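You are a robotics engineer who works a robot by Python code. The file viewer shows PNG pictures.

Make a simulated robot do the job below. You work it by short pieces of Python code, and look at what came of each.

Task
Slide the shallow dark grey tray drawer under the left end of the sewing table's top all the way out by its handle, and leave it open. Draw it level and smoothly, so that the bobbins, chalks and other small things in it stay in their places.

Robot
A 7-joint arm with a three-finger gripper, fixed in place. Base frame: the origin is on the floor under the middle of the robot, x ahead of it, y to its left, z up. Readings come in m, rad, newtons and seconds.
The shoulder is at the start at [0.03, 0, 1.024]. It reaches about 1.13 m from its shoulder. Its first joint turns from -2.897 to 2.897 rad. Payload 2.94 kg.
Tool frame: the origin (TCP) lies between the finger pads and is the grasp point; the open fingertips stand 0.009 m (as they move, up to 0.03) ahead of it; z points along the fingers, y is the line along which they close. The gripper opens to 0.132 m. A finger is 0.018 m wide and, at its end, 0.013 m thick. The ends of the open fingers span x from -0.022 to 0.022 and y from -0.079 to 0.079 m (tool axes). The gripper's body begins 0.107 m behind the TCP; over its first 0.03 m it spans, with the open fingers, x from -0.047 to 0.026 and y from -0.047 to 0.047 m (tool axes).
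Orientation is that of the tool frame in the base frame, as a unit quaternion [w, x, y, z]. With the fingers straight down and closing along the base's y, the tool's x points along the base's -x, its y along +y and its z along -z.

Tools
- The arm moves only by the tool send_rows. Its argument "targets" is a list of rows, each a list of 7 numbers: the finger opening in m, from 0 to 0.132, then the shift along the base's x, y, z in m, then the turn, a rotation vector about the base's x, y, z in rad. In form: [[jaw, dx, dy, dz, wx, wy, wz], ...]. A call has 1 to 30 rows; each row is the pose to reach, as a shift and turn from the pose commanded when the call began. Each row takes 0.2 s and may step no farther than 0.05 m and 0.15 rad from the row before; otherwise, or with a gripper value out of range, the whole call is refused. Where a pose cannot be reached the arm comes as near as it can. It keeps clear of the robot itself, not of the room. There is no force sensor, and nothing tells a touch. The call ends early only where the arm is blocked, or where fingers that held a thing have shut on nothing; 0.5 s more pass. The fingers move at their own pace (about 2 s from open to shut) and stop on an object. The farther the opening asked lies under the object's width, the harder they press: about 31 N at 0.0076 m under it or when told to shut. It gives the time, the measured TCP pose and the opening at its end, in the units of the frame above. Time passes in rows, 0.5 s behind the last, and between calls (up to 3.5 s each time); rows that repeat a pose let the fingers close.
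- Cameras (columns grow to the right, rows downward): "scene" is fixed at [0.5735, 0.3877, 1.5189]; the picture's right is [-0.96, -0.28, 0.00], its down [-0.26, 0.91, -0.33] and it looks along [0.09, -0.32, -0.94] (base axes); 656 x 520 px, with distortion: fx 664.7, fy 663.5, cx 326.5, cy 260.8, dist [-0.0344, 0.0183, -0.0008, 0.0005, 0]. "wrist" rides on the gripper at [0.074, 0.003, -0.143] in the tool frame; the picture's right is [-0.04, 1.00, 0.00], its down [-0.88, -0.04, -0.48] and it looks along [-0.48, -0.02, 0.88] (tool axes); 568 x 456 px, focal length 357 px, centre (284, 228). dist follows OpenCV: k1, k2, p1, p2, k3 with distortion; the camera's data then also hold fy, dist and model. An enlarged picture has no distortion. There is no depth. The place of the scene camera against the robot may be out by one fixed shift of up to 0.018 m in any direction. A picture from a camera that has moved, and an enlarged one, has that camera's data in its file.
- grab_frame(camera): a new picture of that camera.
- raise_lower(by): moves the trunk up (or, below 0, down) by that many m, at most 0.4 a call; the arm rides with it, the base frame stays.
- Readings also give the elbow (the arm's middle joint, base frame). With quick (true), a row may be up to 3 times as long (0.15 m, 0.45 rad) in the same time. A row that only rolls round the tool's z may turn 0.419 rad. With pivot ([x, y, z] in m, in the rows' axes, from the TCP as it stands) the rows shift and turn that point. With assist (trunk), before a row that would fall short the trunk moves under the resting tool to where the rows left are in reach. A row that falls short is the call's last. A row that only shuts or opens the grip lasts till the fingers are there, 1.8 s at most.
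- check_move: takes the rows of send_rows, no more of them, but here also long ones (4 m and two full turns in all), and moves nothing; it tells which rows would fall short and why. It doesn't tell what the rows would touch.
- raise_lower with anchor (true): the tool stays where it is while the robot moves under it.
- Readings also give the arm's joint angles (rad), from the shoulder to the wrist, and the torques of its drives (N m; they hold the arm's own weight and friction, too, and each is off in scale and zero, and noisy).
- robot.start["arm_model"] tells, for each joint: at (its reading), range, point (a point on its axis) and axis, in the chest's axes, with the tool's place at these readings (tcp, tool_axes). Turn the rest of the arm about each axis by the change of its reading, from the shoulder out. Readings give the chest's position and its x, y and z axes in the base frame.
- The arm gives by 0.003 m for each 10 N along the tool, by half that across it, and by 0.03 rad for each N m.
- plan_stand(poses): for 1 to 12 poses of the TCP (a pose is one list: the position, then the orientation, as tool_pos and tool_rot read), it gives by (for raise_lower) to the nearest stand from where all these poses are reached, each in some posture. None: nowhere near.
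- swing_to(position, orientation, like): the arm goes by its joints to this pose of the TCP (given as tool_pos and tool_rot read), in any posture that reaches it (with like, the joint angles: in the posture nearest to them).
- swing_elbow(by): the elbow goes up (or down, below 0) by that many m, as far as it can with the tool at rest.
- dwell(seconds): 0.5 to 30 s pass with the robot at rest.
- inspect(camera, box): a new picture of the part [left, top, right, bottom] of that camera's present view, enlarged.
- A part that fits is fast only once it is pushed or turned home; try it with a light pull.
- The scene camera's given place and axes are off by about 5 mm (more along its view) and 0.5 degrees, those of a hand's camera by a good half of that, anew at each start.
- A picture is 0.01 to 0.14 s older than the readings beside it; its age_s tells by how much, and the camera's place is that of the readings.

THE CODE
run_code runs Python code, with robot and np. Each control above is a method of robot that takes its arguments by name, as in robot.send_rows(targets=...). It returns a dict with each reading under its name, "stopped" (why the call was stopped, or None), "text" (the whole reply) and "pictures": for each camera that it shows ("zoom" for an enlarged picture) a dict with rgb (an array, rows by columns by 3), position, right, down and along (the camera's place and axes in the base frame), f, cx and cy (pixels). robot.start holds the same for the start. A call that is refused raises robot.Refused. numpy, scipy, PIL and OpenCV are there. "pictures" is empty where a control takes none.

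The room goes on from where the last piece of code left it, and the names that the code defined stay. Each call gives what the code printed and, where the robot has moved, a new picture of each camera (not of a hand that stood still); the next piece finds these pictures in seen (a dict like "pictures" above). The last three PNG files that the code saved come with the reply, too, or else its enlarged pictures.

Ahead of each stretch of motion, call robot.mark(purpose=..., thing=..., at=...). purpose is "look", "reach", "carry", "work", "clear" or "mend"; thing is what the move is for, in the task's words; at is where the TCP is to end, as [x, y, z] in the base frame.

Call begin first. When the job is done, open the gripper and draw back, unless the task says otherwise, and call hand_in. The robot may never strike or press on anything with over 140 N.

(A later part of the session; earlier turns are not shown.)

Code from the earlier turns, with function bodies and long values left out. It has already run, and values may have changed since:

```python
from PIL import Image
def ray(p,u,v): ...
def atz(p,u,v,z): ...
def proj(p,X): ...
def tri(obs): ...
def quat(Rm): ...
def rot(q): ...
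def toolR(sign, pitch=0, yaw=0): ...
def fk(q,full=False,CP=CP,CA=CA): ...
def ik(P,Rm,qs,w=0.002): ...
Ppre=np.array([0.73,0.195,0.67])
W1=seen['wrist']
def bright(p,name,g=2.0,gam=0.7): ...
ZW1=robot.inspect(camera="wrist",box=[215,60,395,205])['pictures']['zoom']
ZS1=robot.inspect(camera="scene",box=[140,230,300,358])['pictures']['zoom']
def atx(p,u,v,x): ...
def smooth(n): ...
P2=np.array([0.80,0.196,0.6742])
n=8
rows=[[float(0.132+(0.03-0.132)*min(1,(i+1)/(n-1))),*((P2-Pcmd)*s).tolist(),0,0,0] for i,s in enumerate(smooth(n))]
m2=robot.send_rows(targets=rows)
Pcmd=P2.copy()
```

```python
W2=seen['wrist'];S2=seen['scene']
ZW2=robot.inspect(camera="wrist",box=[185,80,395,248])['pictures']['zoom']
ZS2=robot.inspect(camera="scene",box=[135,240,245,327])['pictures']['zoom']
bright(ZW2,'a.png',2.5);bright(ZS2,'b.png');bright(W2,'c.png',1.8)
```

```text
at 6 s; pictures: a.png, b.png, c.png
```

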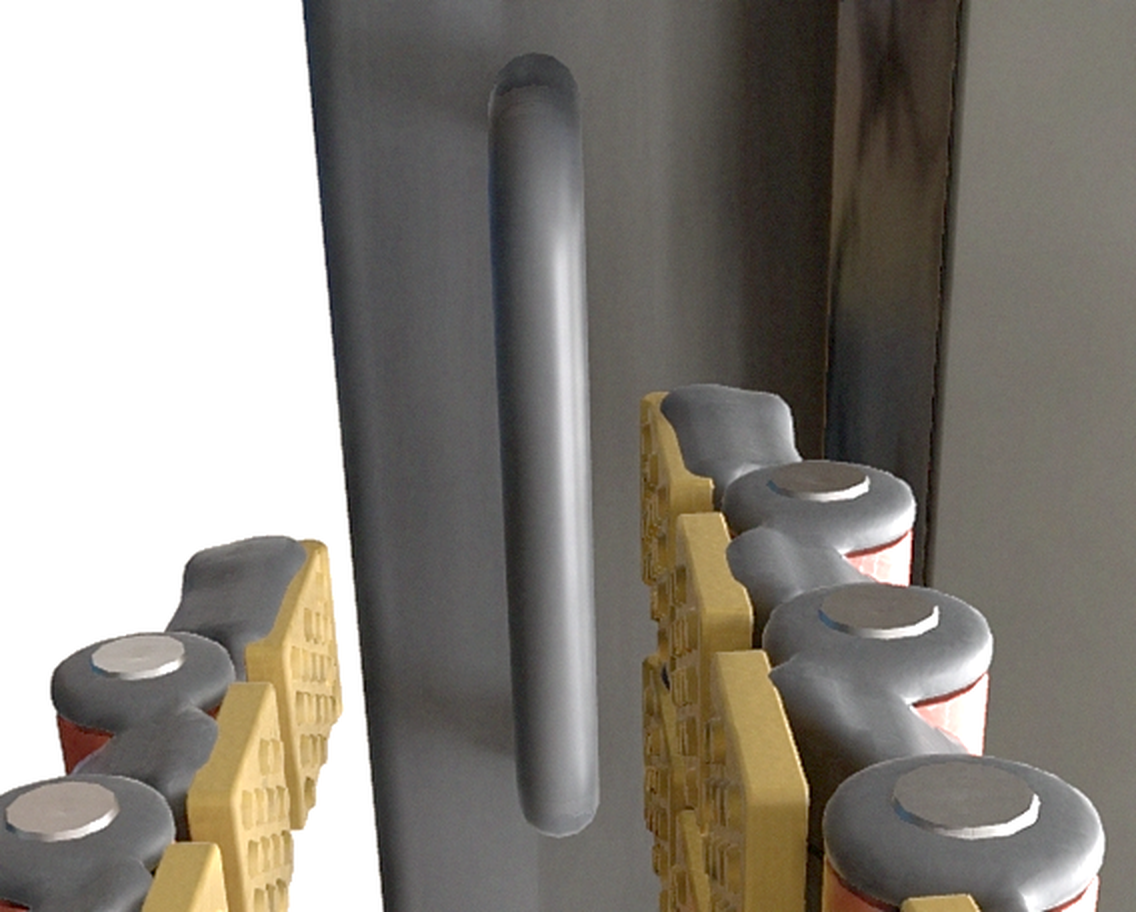

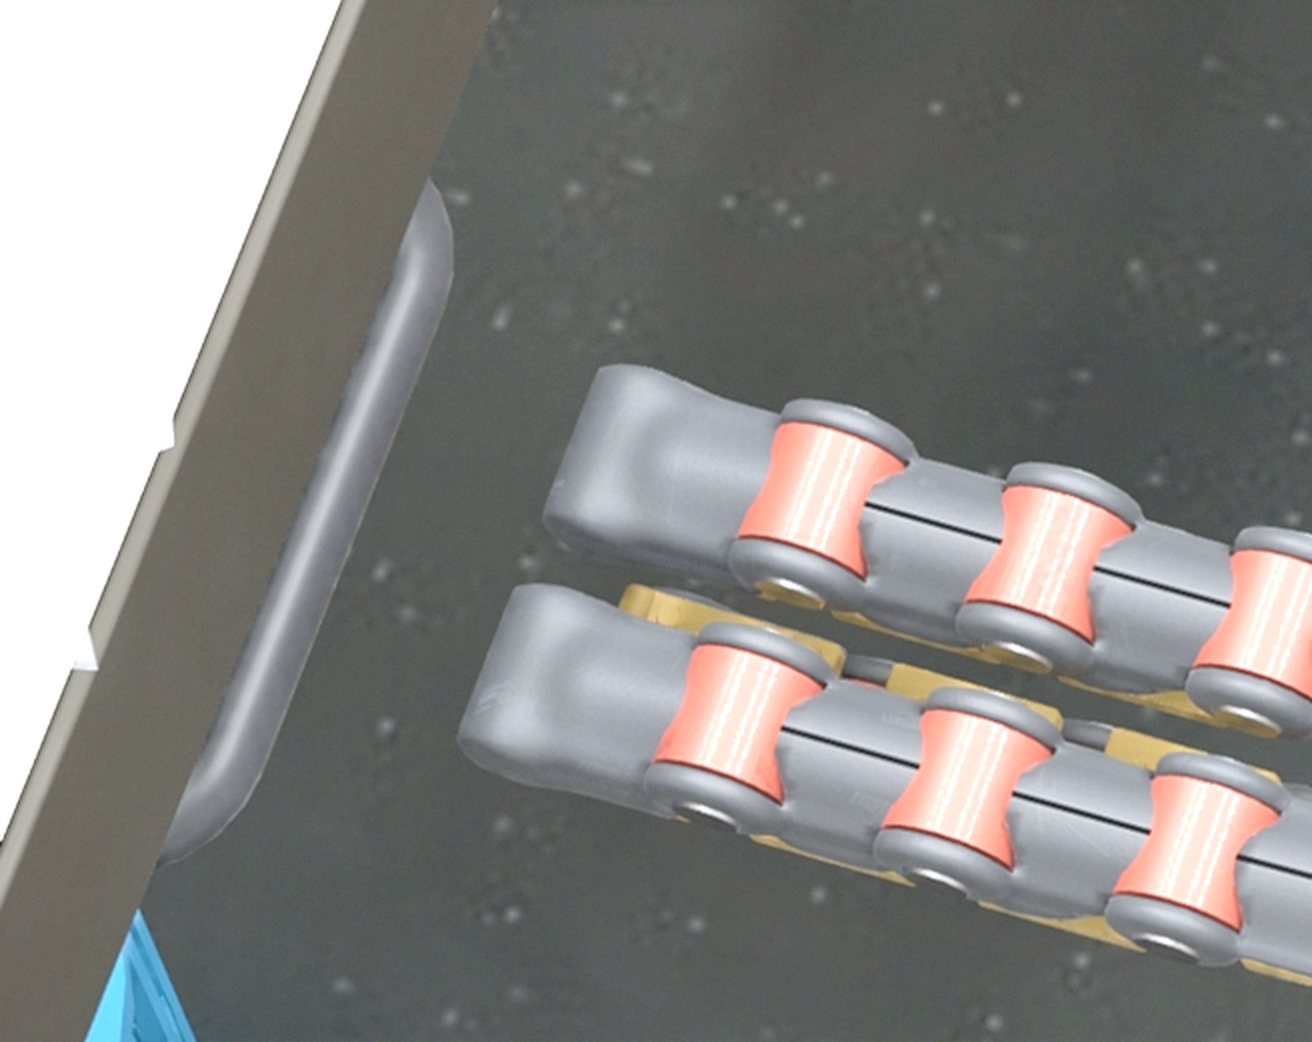

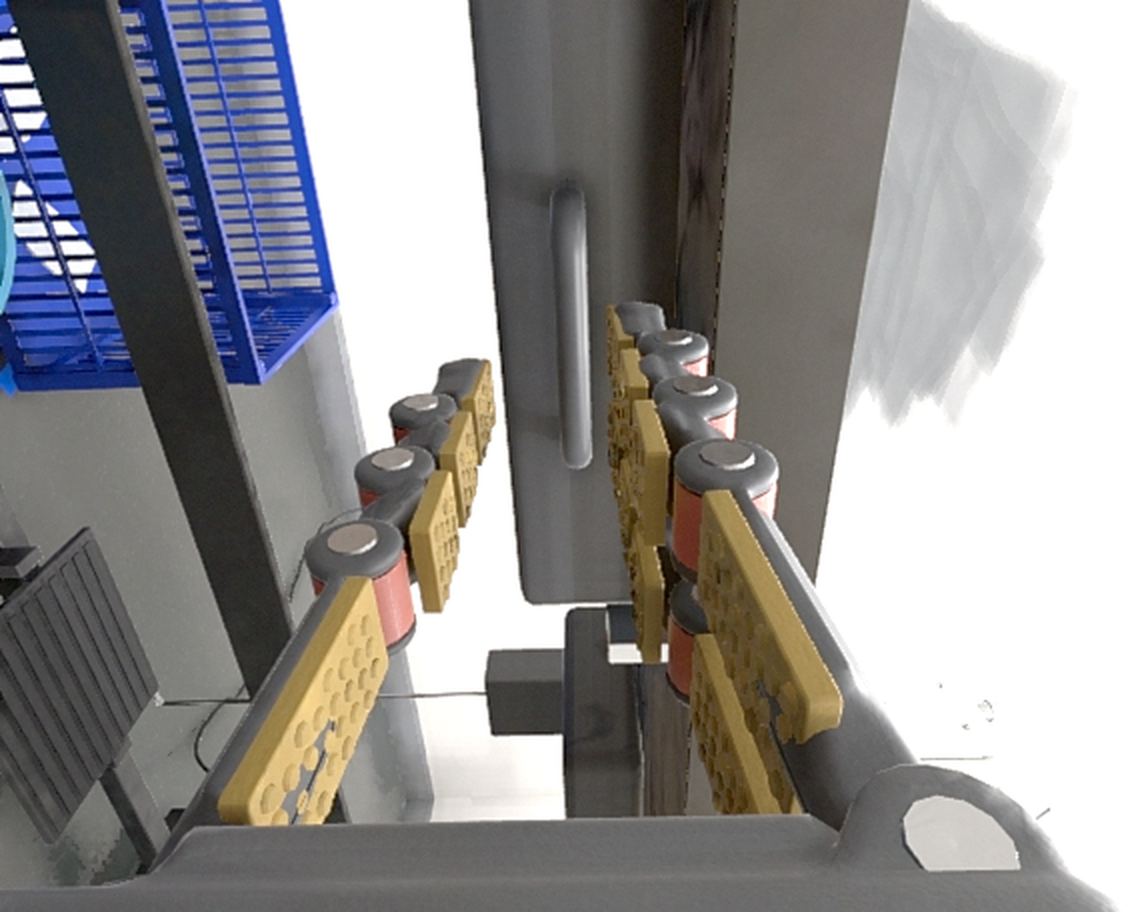

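```python
print('scene tips',[atz(ZS2,u/2,v/2,0.698) for u,v in ((598,370),(542,515),(513,590),(457,740))])
print('scene lower pad',atz(ZS2,628/2,587/2,0.659),atz(ZS2,845/2,648/2,0.659))
print('scene bar',[atz(ZS2,u/2,v/2,0.677) for u,v in ((420,280),(235,750))])
for x in (0.827,0.831):
    print('pads',x,atx(ZW2,328/2,542/2,x),atx(ZW2,341/2,705/2,x),atx(ZW2,641/2,396/2,x),atx(ZW2,642/2,580/2,x))
print('open pads',atx(W1,262/2,400/2,0.7385),atx(W1,277/2,463/2,0.7385),atx(W1,846/2,326/2,0.7385),atx(W1,837/2,396/2,0.7385))
print('bar',atx(ZW2,539/2,250/2,0.86),atx(ZW2,557/2,780/2,0.86),'dia',atx(ZW2,591/2,480/2,0.86)[2]-atx(ZW2,502/2,480/2,0.86)[2])
print('far end',tri([(ZW1,491/2,832/2),(ZW2,559/2,837/2)]))
print('near end',tri([(ZW1,472/2,102/2),(ZW2,534/2,53/2)]))
print('drawer end',tri([(W1,272,255),(W2,264,301.5)]))
# end of drawer front, precise
for p,c,rng in ((W1,285,(248,262)),(W2,272,(295,308))):
    print([(v,int(p['rgb'][v,c].mean())) for v in range(*rng)])
print({a:b for a,b in W2.items() if a!='rgb'})
```

```text
scene tips [array([0.8262, 0.1787, 0.698 ]), array([0.8263, 0.1961, 0.698 ]), array([0.8263, 0.205 , 0.698 ]), array([0.8262, 0.2225, 0.698 ])]
scene lower pad [0.8259 0.1923 0.659 ] [0.7997 0.1922 0.659 ]
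scene bar [array([0.8556, 0.1689, 0.677 ]), array([0.8559, 0.2262, 0.677 ])]
pads 0.827 [0.827  0.206  0.6558] [0.827  0.1891 0.6554] [0.827  0.2187 0.6854] [0.827  0.2009 0.6851]
pads 0.831 [0.831  0.2045 0.6552] [0.831  0.1872 0.6549] [0.831  0.2175 0.6855] [0.831  0.1993 0.6853]
open pads [0.7385 0.2038 0.5976] [0.7385 0.187  0.5972] [0.7385 0.2161 0.7314] [0.7385 0.1993 0.7317]
bar [0.86   0.2248 0.6764] [0.86   0.1624 0.6758] dia 0.009792491501406486
far end (array([0.8655, 0.1517, 0.6749]), [0.0008, 0.0008])
near end (array([0.9074, 0.2383, 0.6757]), [0.0007, 0.0007])
drawer end (array([0.8899, 0.0743, 0.6518]), [0.0006, 0.0006])
[(248, 44), (249, 45), (250, 44), (251, 45), (252, 45), (253, 42), (254, 33), (255, 73), (256, 181), (257, 185), (258, 179), (259, 180), (260, 179), (261, 180)]
[(295, 37), (296, 38), (297, 38), (298, 38), (299, 39), (300, 36), (301, 41), (302, 103), (303, 175), (304, 167), (305, 165), (306, 164), (307, 165)]
{'position': array([0.6559, 0.27  , 0.6787]), 'right': array([ 0.003 , -0.0452,  0.999 ]), 'down': array([-0.4764, -0.8783, -0.0383]), 'along': array([ 0.8792, -0.4758, -0.0242]), 'f': 357.4, 'cx': 284.0, 'cy': 228.0, 'age_s': 0.055}
at 6 s; pictures: none, as the robot has not moved
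```

```python
print('knuckle',atx(ZW2,915/2,505/2,0.802),atx(ZW2,993/2,635/2,0.775),'table underside',atx(W2,367,10,0.85))
ZW3=robot.inspect(camera="wrist",box=[240,270,360,366])['pictures']['zoom']
bright(ZW3,'a.png',2.0)
# table edge heading from the scene camera (white/dark boundary)
def edgepts(p,rows,guess,thr=110,w=8):
    out=[]
    g=p['rgb'].astype(float).mean(2)
    for v in rows:
        u0=int(guess(v));seg=g[v,u0-w:u0+w+1]
        t=(seg[:3].mean()+seg[-3:].mean())/2
        idx=np.where((seg[:-1]-t)*(seg[1:]-t)<=0)[0]
        if len(idx)==1:
            i=idx[0];out.append((u0-w+i+(t-seg[i])/(seg[i+1]-seg[i]),v))
    return out
pts=edgepts(S2,list(range(65,250,3))+list(range(305,430,3)),lambda v:240+(83-240)*(v-55)/(438-55),w=6)
X=np.array([atz(S2,u,v,0.758) for u,v in pts]);c=np.polyfit(X[:,1],X[:,0],1);print('scene edge slope dx/dy',c,np.std(np.polyval(c,X[:,1])-X[:,0]))
# heading from wrist vanishing point of drawer bottom edge and table top edge
for p,g1,r1,g2,r2 in ((W1,lambda v:252+17*v/245,range(5,240,3),lambda v:414-37*v/330,range(195,300,2)),(W2,lambda v:234+26*v/295,range(5,290,3),lambda v:454-45*v/290,range(215,280,2))):
    ns=[]
    for g,rr in ((g1,r1),(g2,list(range(5,150,3))+list(rr))):
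        e=edgepts(p,rr,g,w=5);D=np.array([ray(p,u,v)[1] for u,v in e]);ns.append(np.linalg.svd(D)[2][-1])
    d=np.cross(*ns);print('dir',d/d[1])
# scene heading check by gripper travel
print('tips1',np.mean([atz(ZS1,u/2,v/2,0.7455) for u,v in ((888,392),(850,500),(833,552),(794,665))],0))
```

```text
knuckle [0.802  0.2164 0.7059] [0.775  0.2169 0.7066] table underside [0.85   0.2782 0.717 ]
scene edge slope dx/dy [0.005  0.8467] 8.58556557563926e-05
Traceback (most recent call last):
  File "code12", line 21, in <module>
    for g,rr in ((g1,r1),(g2,list(range(5,150,3))+list(rr))):
                                                       ^^
NameError: name 'rr' is not defined
at 6 s; pictures: a.png
```

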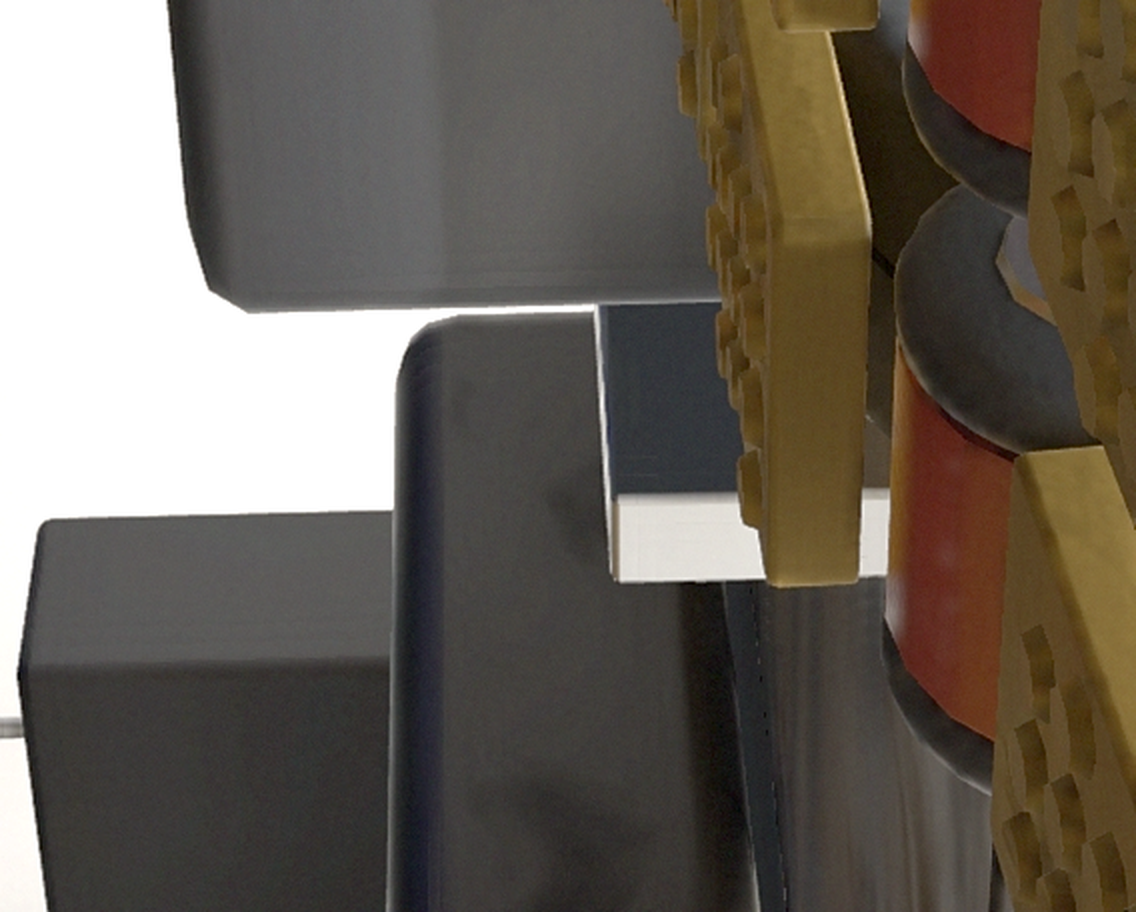

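```python
for p,g1,r1,g2,r2 in ((W1,lambda v:252+17*v/245,range(5,240,3),lambda v:414-37*v/330,range(195,300,2)),(W2,lambda v:234+26*v/295,range(5,290,3),lambda v:454-45*v/290,range(215,280,2))):
    ns=[]
    for g,rr in ((g1,r1),(g2,list(range(5,150,3))+list(r2))):
        e=edgepts(p,rr,g,w=5);D=np.array([ray(p,u,v)[1] for u,v in e]);ns.append(np.linalg.svd(D)[2][-1])
    d=np.cross(*ns);print('dir',d/d[1])
print('tips1',np.mean([atz(ZS1,u/2,v/2,0.7455) for u,v in ((888,392),(850,500),(833,552),(794,665))],0))
# left edge of table
g=S2['rgb'].astype(float).mean(2);E=[]
for u in range(3,78,3):
    v0=int(412+26*u/83);seg=g[v0-5:v0+6,u];t=(seg[:2].mean()+seg[-2:].mean())/2
    i=np.where((seg[:-1]-t)*(seg[1:]-t)<=0)[0][0];E.append(atz(S2,u,v0-5+i+(t-seg[i])/(seg[i+1]-seg[i]),0.758))
E=np.array(E);print('left edge dy/dx',np.polyfit(E[:,0],E[:,1],1))
```

```text
dir [-0.001   1.      0.0059]
dir [0.0005 1.     0.0071]
tips1 [0.7338 0.2001 0.7455]
left edge dy/dx [-0.0044  0.4149]
at 6 s; pictures: none, as the robot has not moved
```

```python
P3=np.array([0.846,0.1955,0.6798])
robot.mark(purpose="reach",thing="handle of the dark grey tray drawer",at=P3.tolist())
d=P3-Pcmd
sx=smooth(5);sz=[0.4,0.85,1,1,1]
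rows=[[0.025,float(d[0]*a),float(d[1]*b),float(d[2]*b),0,0,0] for a,b in zip(sx,sz)]
rows.append([0.0,*d.tolist(),0,0,0])
m3=robot.send_rows(targets=rows);Pcmd=P3.copy()
print(m3['text'])
```

```text
t: 8.6
tool_pos: [0.8455, 0.1958, 0.68]
tool_rot: [0.499, 0.502, 0.5, 0.499]
grip_width: 0.0096
joint angles: [-0.344, 0.974, 0.831, 0.981, 0.367, -1.236, 1.447]
joint torques: [-0.45, -46.25, -29.54, -11.37, -0.37, -1.67, -0.05]
elbow: [0.4003, 0.132, 1.0585]
joints allow a turn about the tool's z of: [1.571, -4.363]
trunk travel left (down, up): [-0.088, 0.452]
chest position: [0.0066, 0.0025, 1.0234]
chest axes: [[1.0, 0.0, -0.0059], [0.0, 1.0, -0.0027], [0.0059, 0.0027, 1.0]]
at 9 s; pictures: scene, wrist
```

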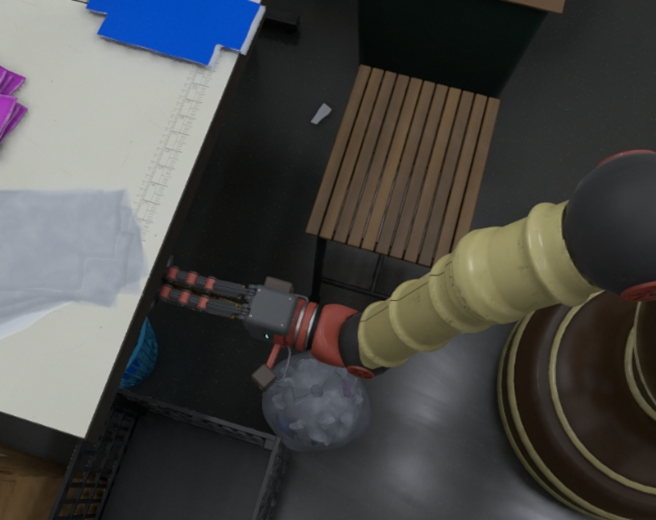

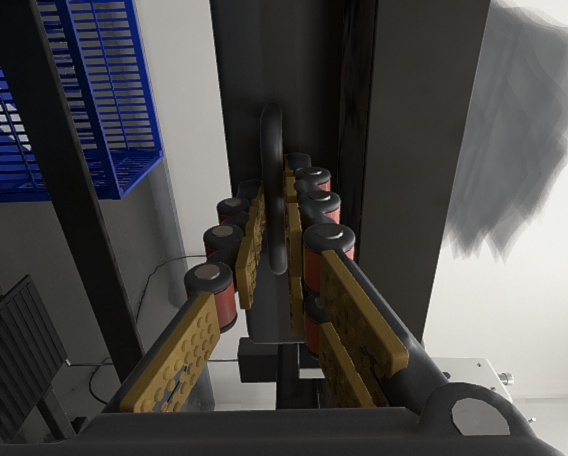

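```python
G0=robot.inspect(camera="wrist",box=[160,95,400,288])['pictures']['zoom']
def pull(dist,n):
    global Pcmd
    robot.mark(purpose="work",thing="handle of the dark grey tray drawer",at=(Pcmd+[-dist,0,0]).tolist())
    m=robot.send_rows(targets=[[0.0,float(-dist*s),0,0,0,0,0] for s in smooth(n)])
    Pcmd=Pcmd+[-dist,0,0]
    print(m['text']);print('cmd',Pcmd,'err',np.array(m['tool_pos'])-Pcmd,m['stopped'])
    return m
m4=pull(0.13,14)
G1=robot.inspect(camera="wrist",box=[160,95,400,288])['pictures']['zoom']
T1=robot.inspect(camera="scene",box=[70,180,350,402])['pictures']['zoom']
bright(G0,'a.png',2.5);bright(G1,'b.png',2.5);bright(T1,'c.png',1.5)
```

```text
t: 11.9
tool_pos: [0.7176, 0.195, 0.6811]
tool_rot: [0.499, 0.502, 0.5, 0.499]
grip_width: 0.0096
joint angles: [-0.438, 0.794, 1.004, 1.225, 0.442, -1.464, 1.524]
joint torques: [-0.57, -38.93, -24.97, -7.93, 0.46, -1.95, -0.18]
elbow: [0.364, 0.1566, 1.0917]
joints allow a turn about the tool's z of: [1.396, -4.538]
trunk travel left (down, up): [-0.088, 0.452]
chest position: [0.006, 0.0028, 1.0234]
chest axes: [[1.0, 0.0, -0.0053], [0.0, 1.0, -0.003], [0.0053, 0.003, 1.0]]
cmd [0.716  0.1955 0.6798] err [ 0.0016 -0.0005  0.0013] None
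at 12 s; pictures: scene, wrist, a.png, b.png, c.png
```

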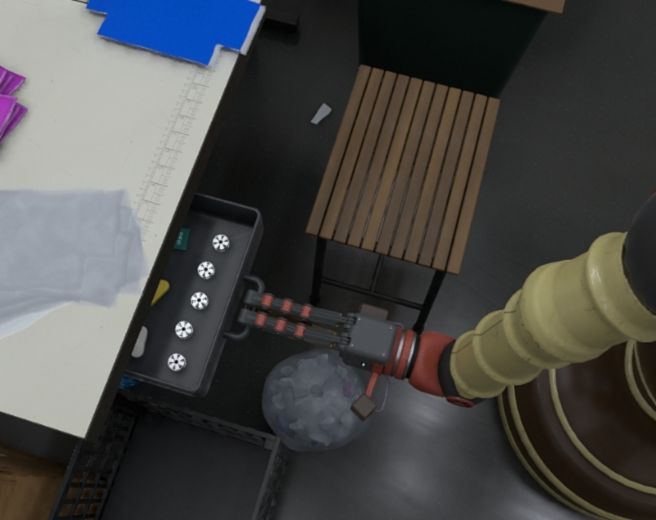

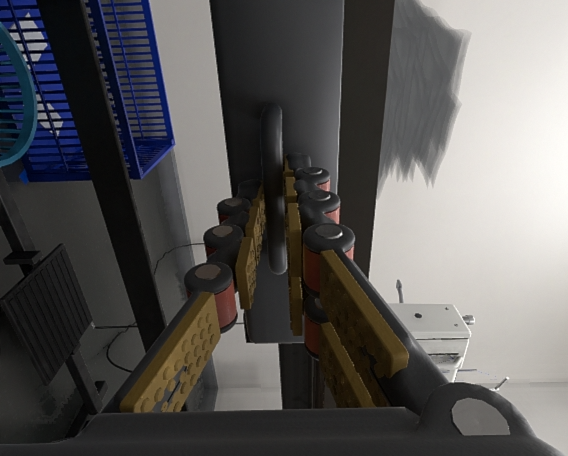

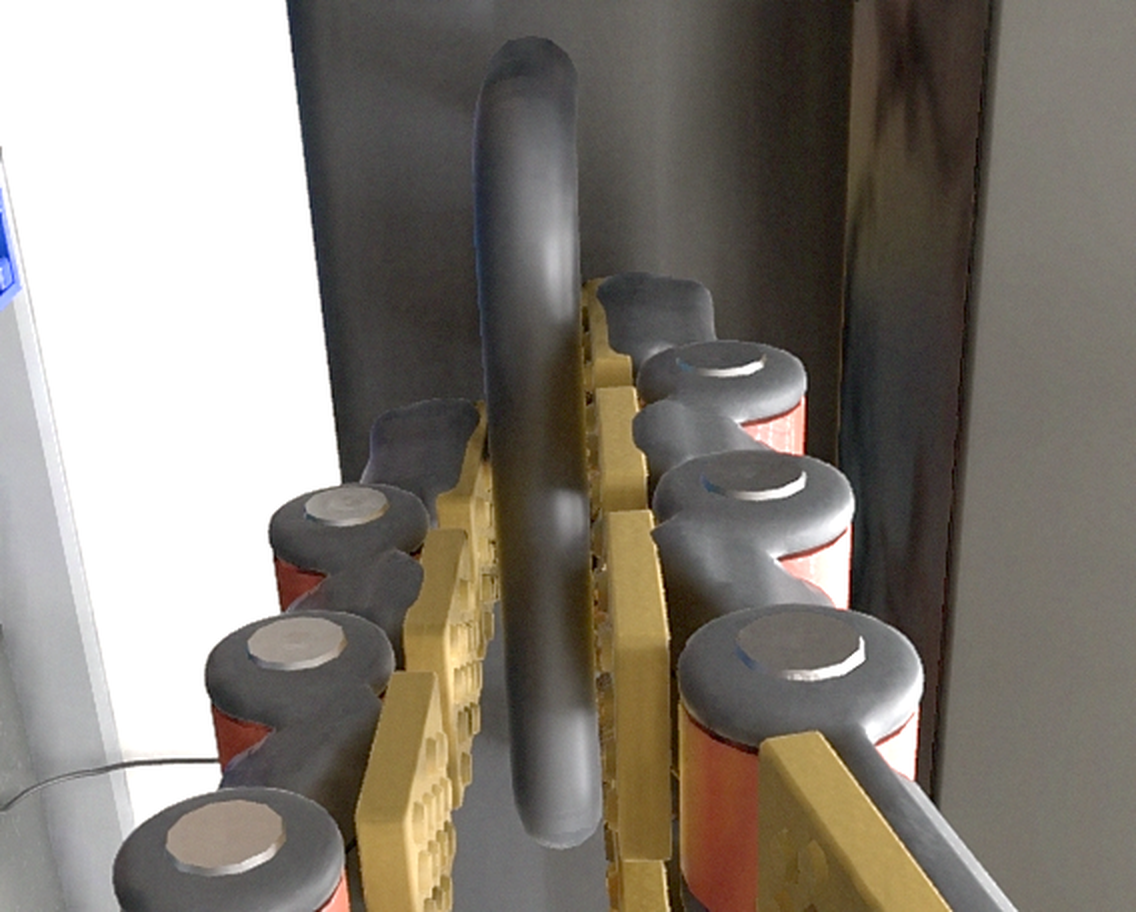

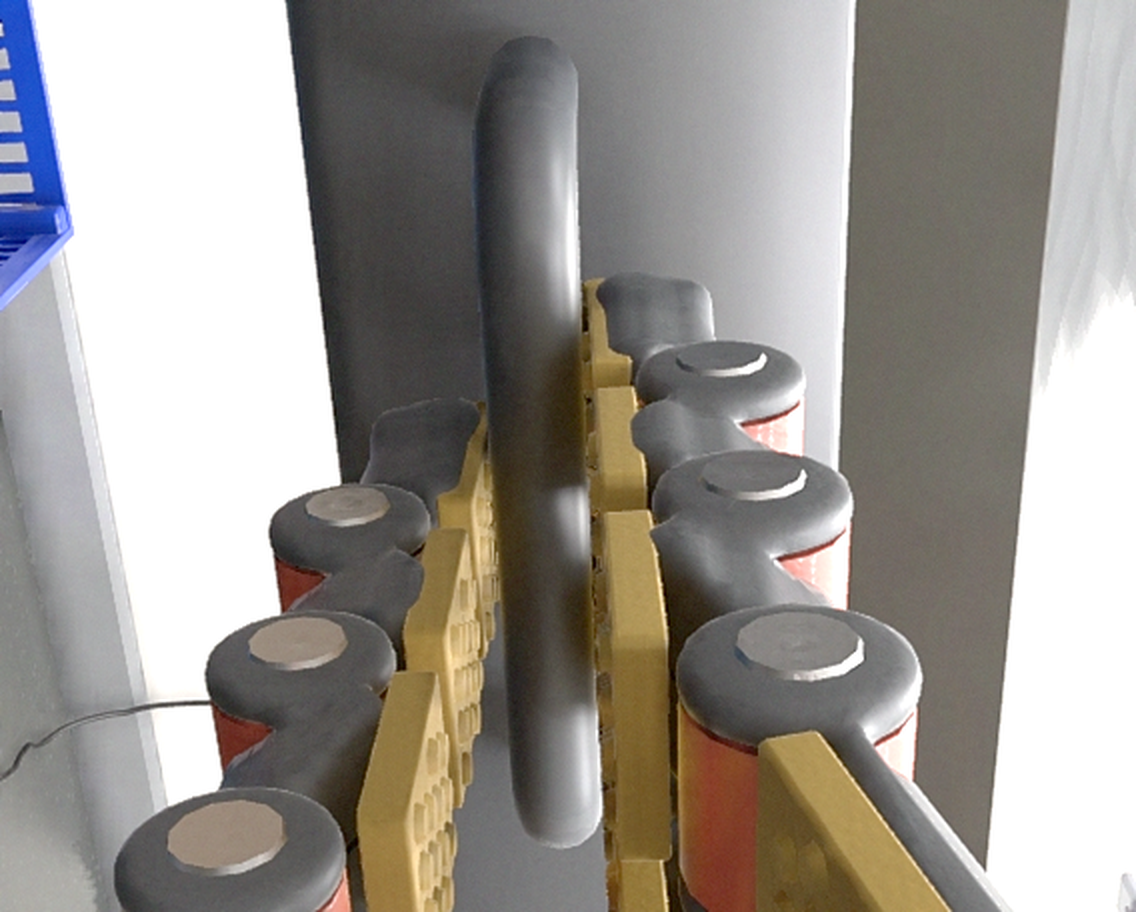

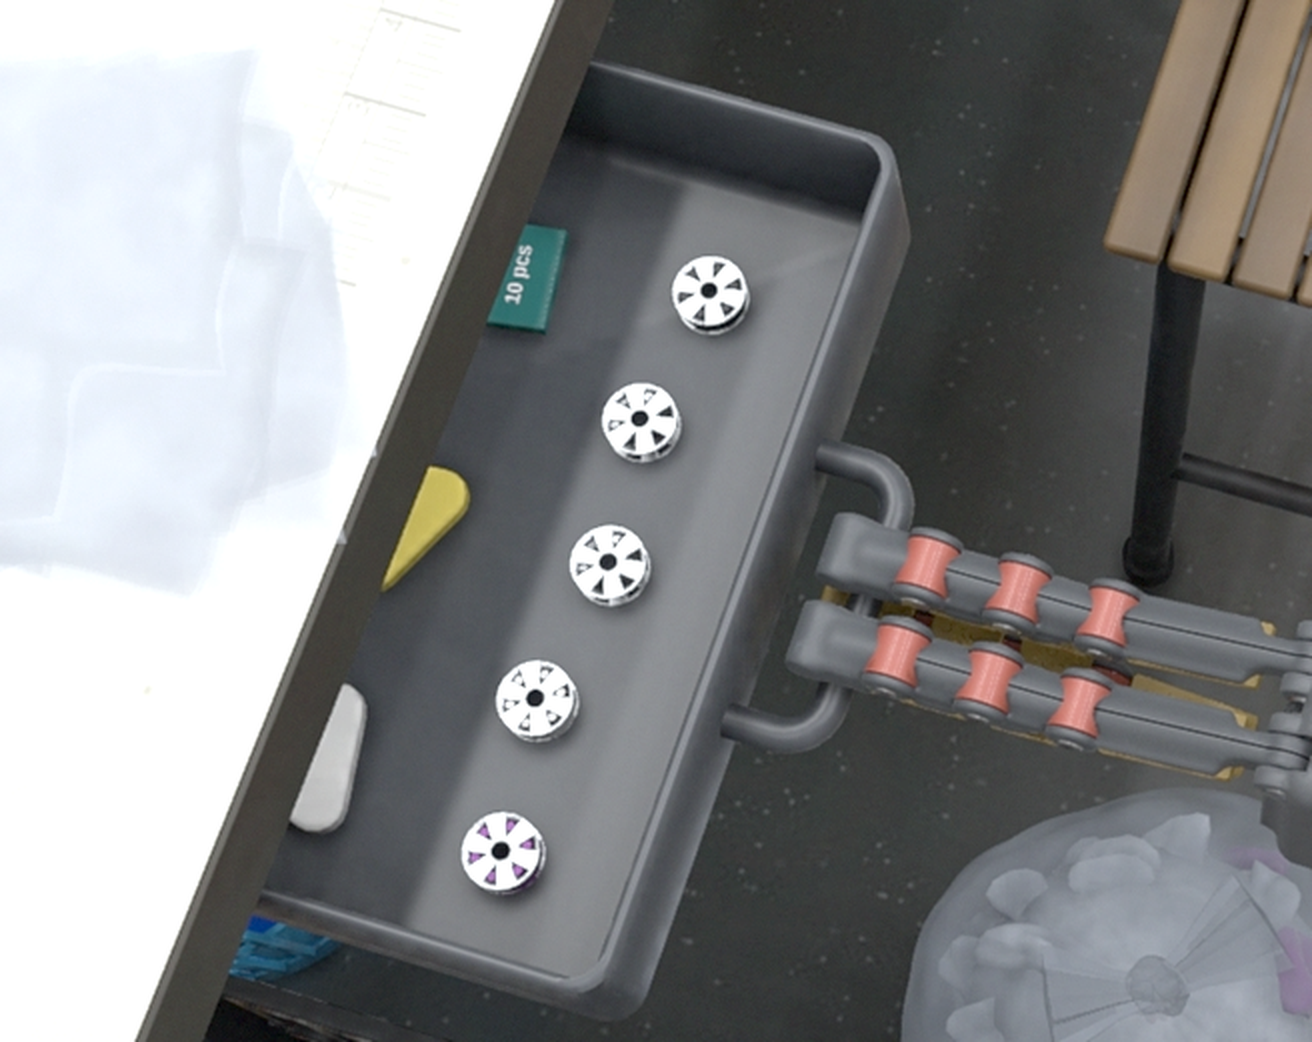

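```python
m5=pull(0.035,7)
G2=robot.inspect(camera="wrist",box=[160,95,400,288])['pictures']['zoom']
T2=robot.inspect(camera="scene",box=[90,180,390,418])['pictures']['zoom']
bright(G2,'b.png',2.5);bright(T2,'c.png',1.5)
```

```text
t: 13.8
tool_pos: [0.6812, 0.1956, 0.6803]
tool_rot: [0.499, 0.502, 0.501, 0.498]
grip_width: 0.0096
joint angles: [-0.473, 0.756, 1.049, 1.279, 0.475, -1.52, 1.546]
joint torques: [-4.1, -39.34, -25.43, -7.41, -0.91, -2.34, -0.11]
elbow: [0.3493, 0.1631, 1.096]
joints allow a turn about the tool's z of: [1.396, -4.538]
trunk travel left (down, up): [-0.088, 0.452]
chest position: [0.006, 0.0023, 1.0234]
chest axes: [[1.0, -0.0002, -0.0052], [0.0002, 1.0, -0.0026], [0.0052, 0.0026, 1.0]]
cmd [0.681  0.1955 0.6798] err [0.0002 0.0001 0.0005] None
at 14 s; pictures: scene, wrist, b.png, c.png
```

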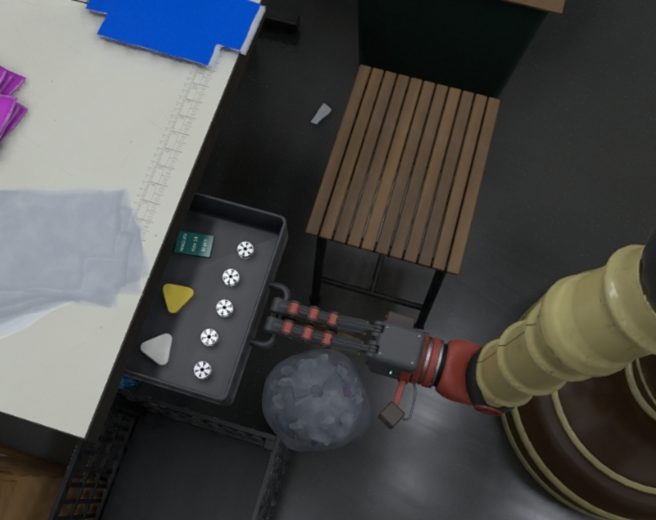

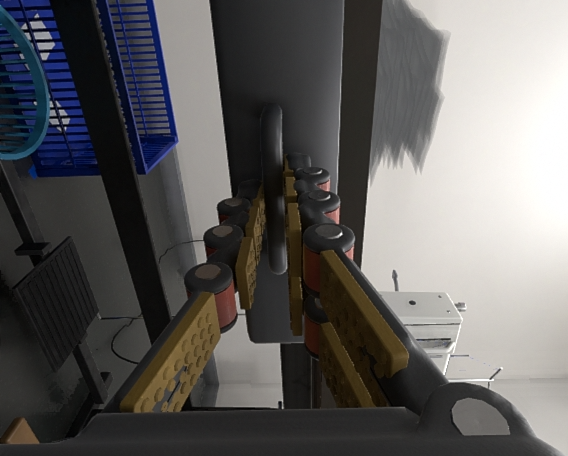

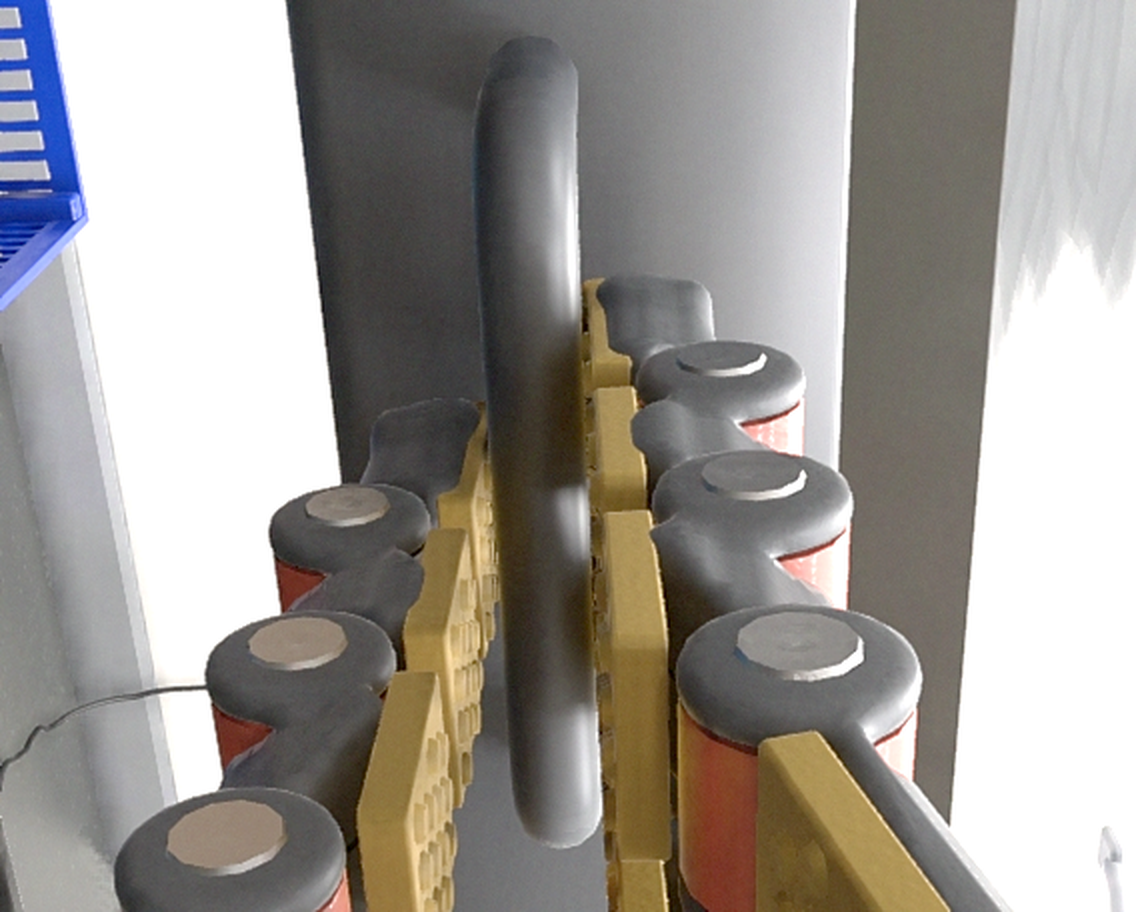

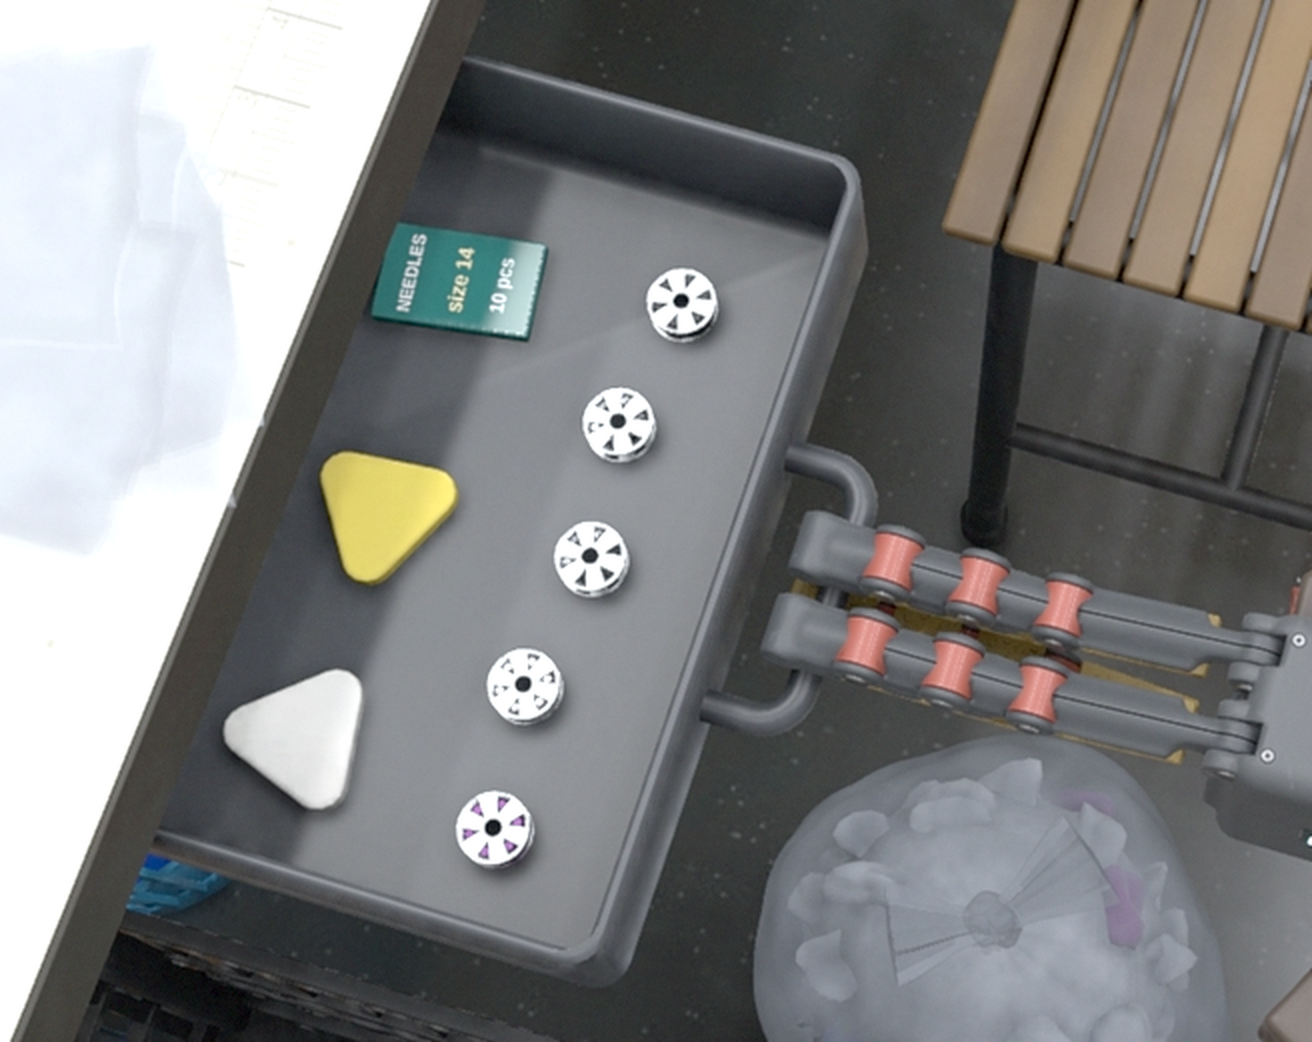

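```python
m6=pull(0.03,6)
G3=robot.inspect(camera="wrist",box=[160,95,400,288])['pictures']['zoom']
T3=robot.inspect(camera="scene",box=[90,180,390,418])['pictures']['zoom']
bright(G3,'b.png',2.5);bright(T3,'c.png',1.5)
```

```text
t: 15.4
tool_pos: [0.6512, 0.1964, 0.6806]
tool_rot: [0.499, 0.502, 0.501, 0.498]
grip_width: 0.0096
joint angles: [-0.508, 0.728, 1.086, 1.319, 0.51, -1.564, 1.569]
joint torques: [-3.77, -36.3, -23.75, -6.61, -1.06, -2.09, -0.12]
elbow: [0.3413, 0.1712, 1.0971]
joints allow a turn about the tool's z of: [1.396, -4.538]
trunk travel left (down, up): [-0.088, 0.452]
chest position: [0.0051, 0.0025, 1.0245]
chest axes: [[1.0, -0.0001, -0.0048], [0.0001, 1.0, -0.0025], [0.0048, 0.0025, 1.0]]
cmd [0.651  0.1955 0.6798] err [0.0002 0.0009 0.0008] None
at 15 s; pictures: scene, wrist, b.png, c.png
```

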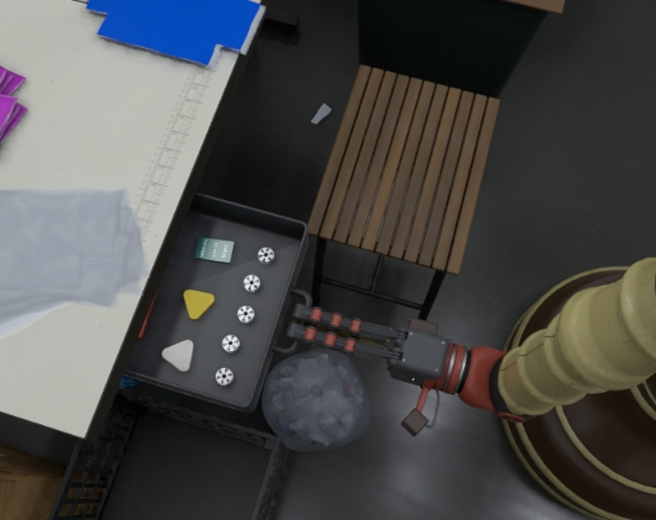

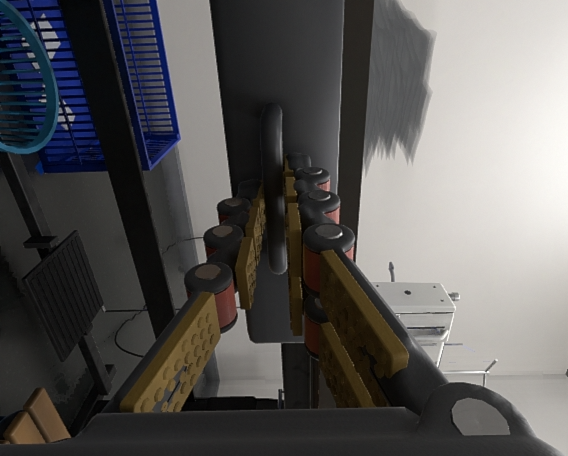

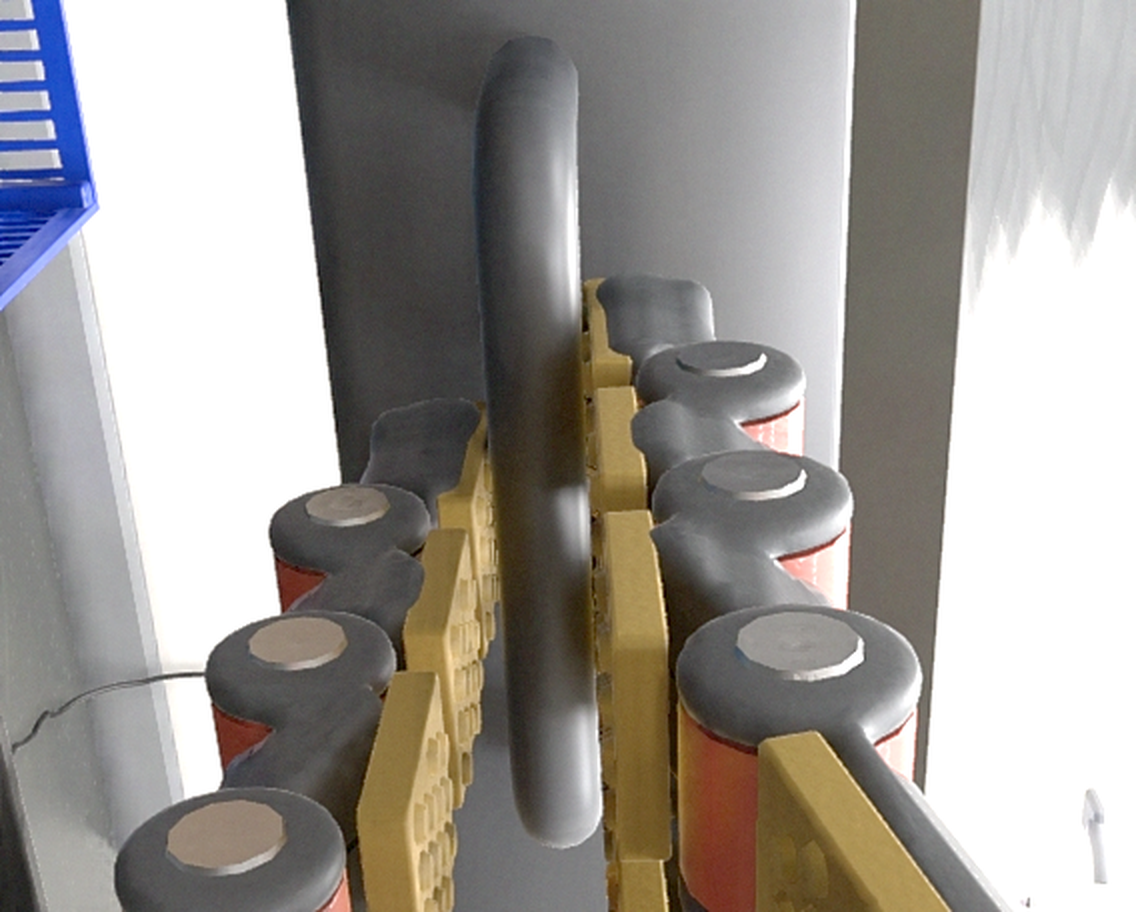

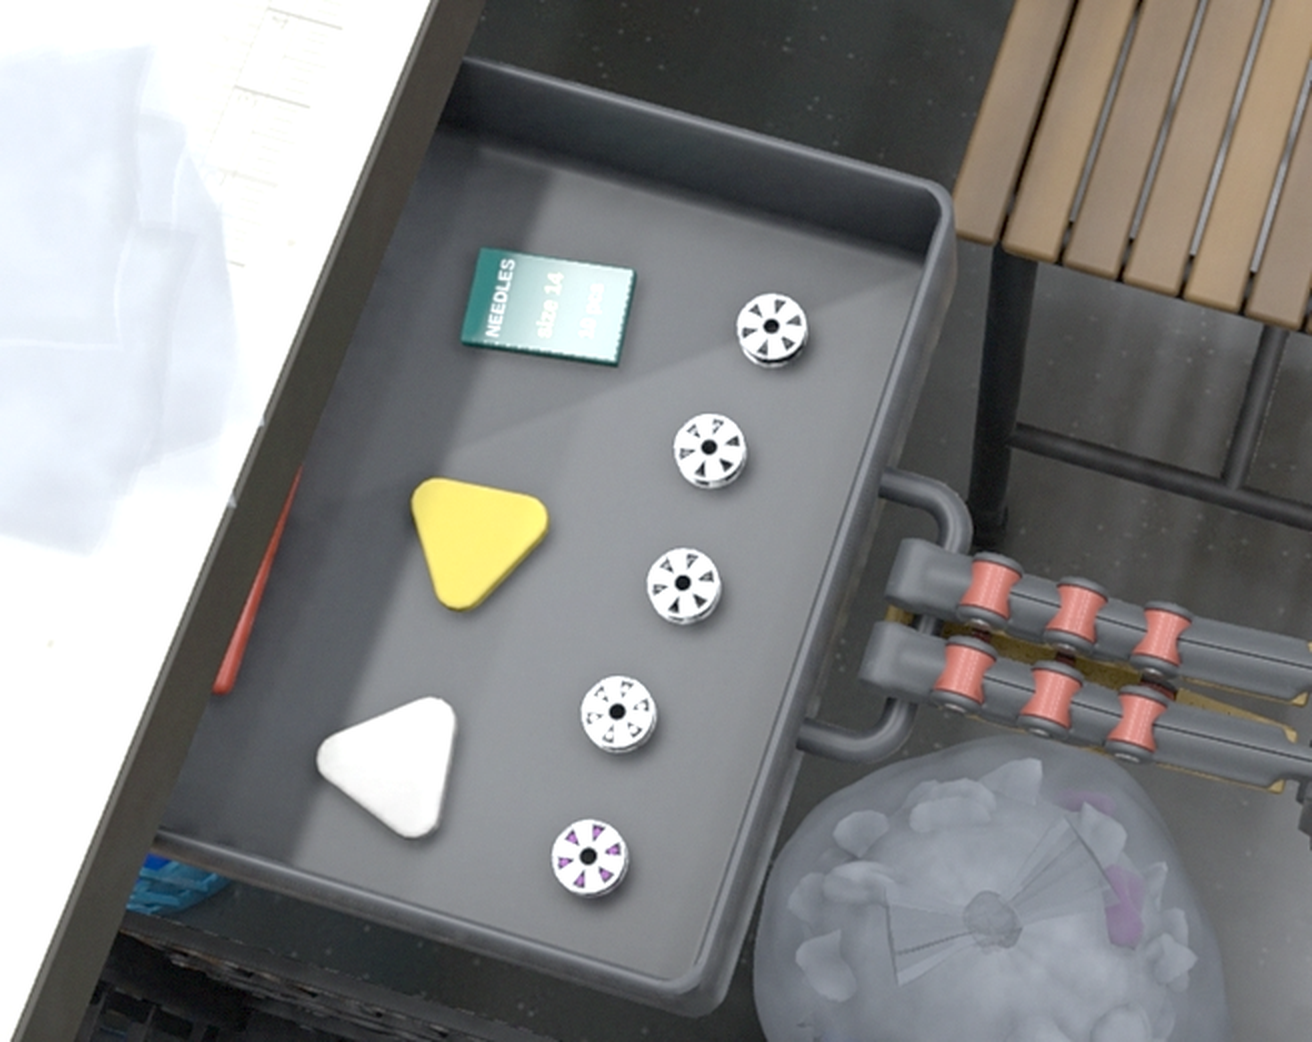

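```python
m7=pull(0.025,6)
G4=robot.inspect(camera="wrist",box=[160,95,400,288])['pictures']['zoom']
T4=robot.inspect(camera="scene",box=[90,185,400,431])['pictures']['zoom']
bright(G4,'b.png',2.5);bright(T4,'c.png',1.5)
```

```text
t: 17.1
tool_pos: [0.627, 0.1958, 0.6805]
tool_rot: [0.5, 0.501, 0.5, 0.499]
grip_width: 0.0096
joint angles: [-0.538, 0.709, 1.117, 1.349, 0.541, -1.6, 1.592]
joint torques: [0.55, -32.87, -18.68, -2.64, 0.4, -1.54, -0.04]
elbow: [0.3319, 0.1809, 1.0977]
joints allow a turn about the tool's z of: [1.396, -4.538]
trunk travel left (down, up): [-0.088, 0.452]
chest position: [0.0038, 0.0024, 1.0232]
chest axes: [[1.0, 0.0002, -0.0044], [-0.0002, 1.0, -0.0031], [0.0044, 0.0031, 1.0]]
cmd [0.626  0.1955 0.6798] err [0.001  0.0003 0.0007] None
at 17 s; pictures: scene, wrist, b.png, c.png
```

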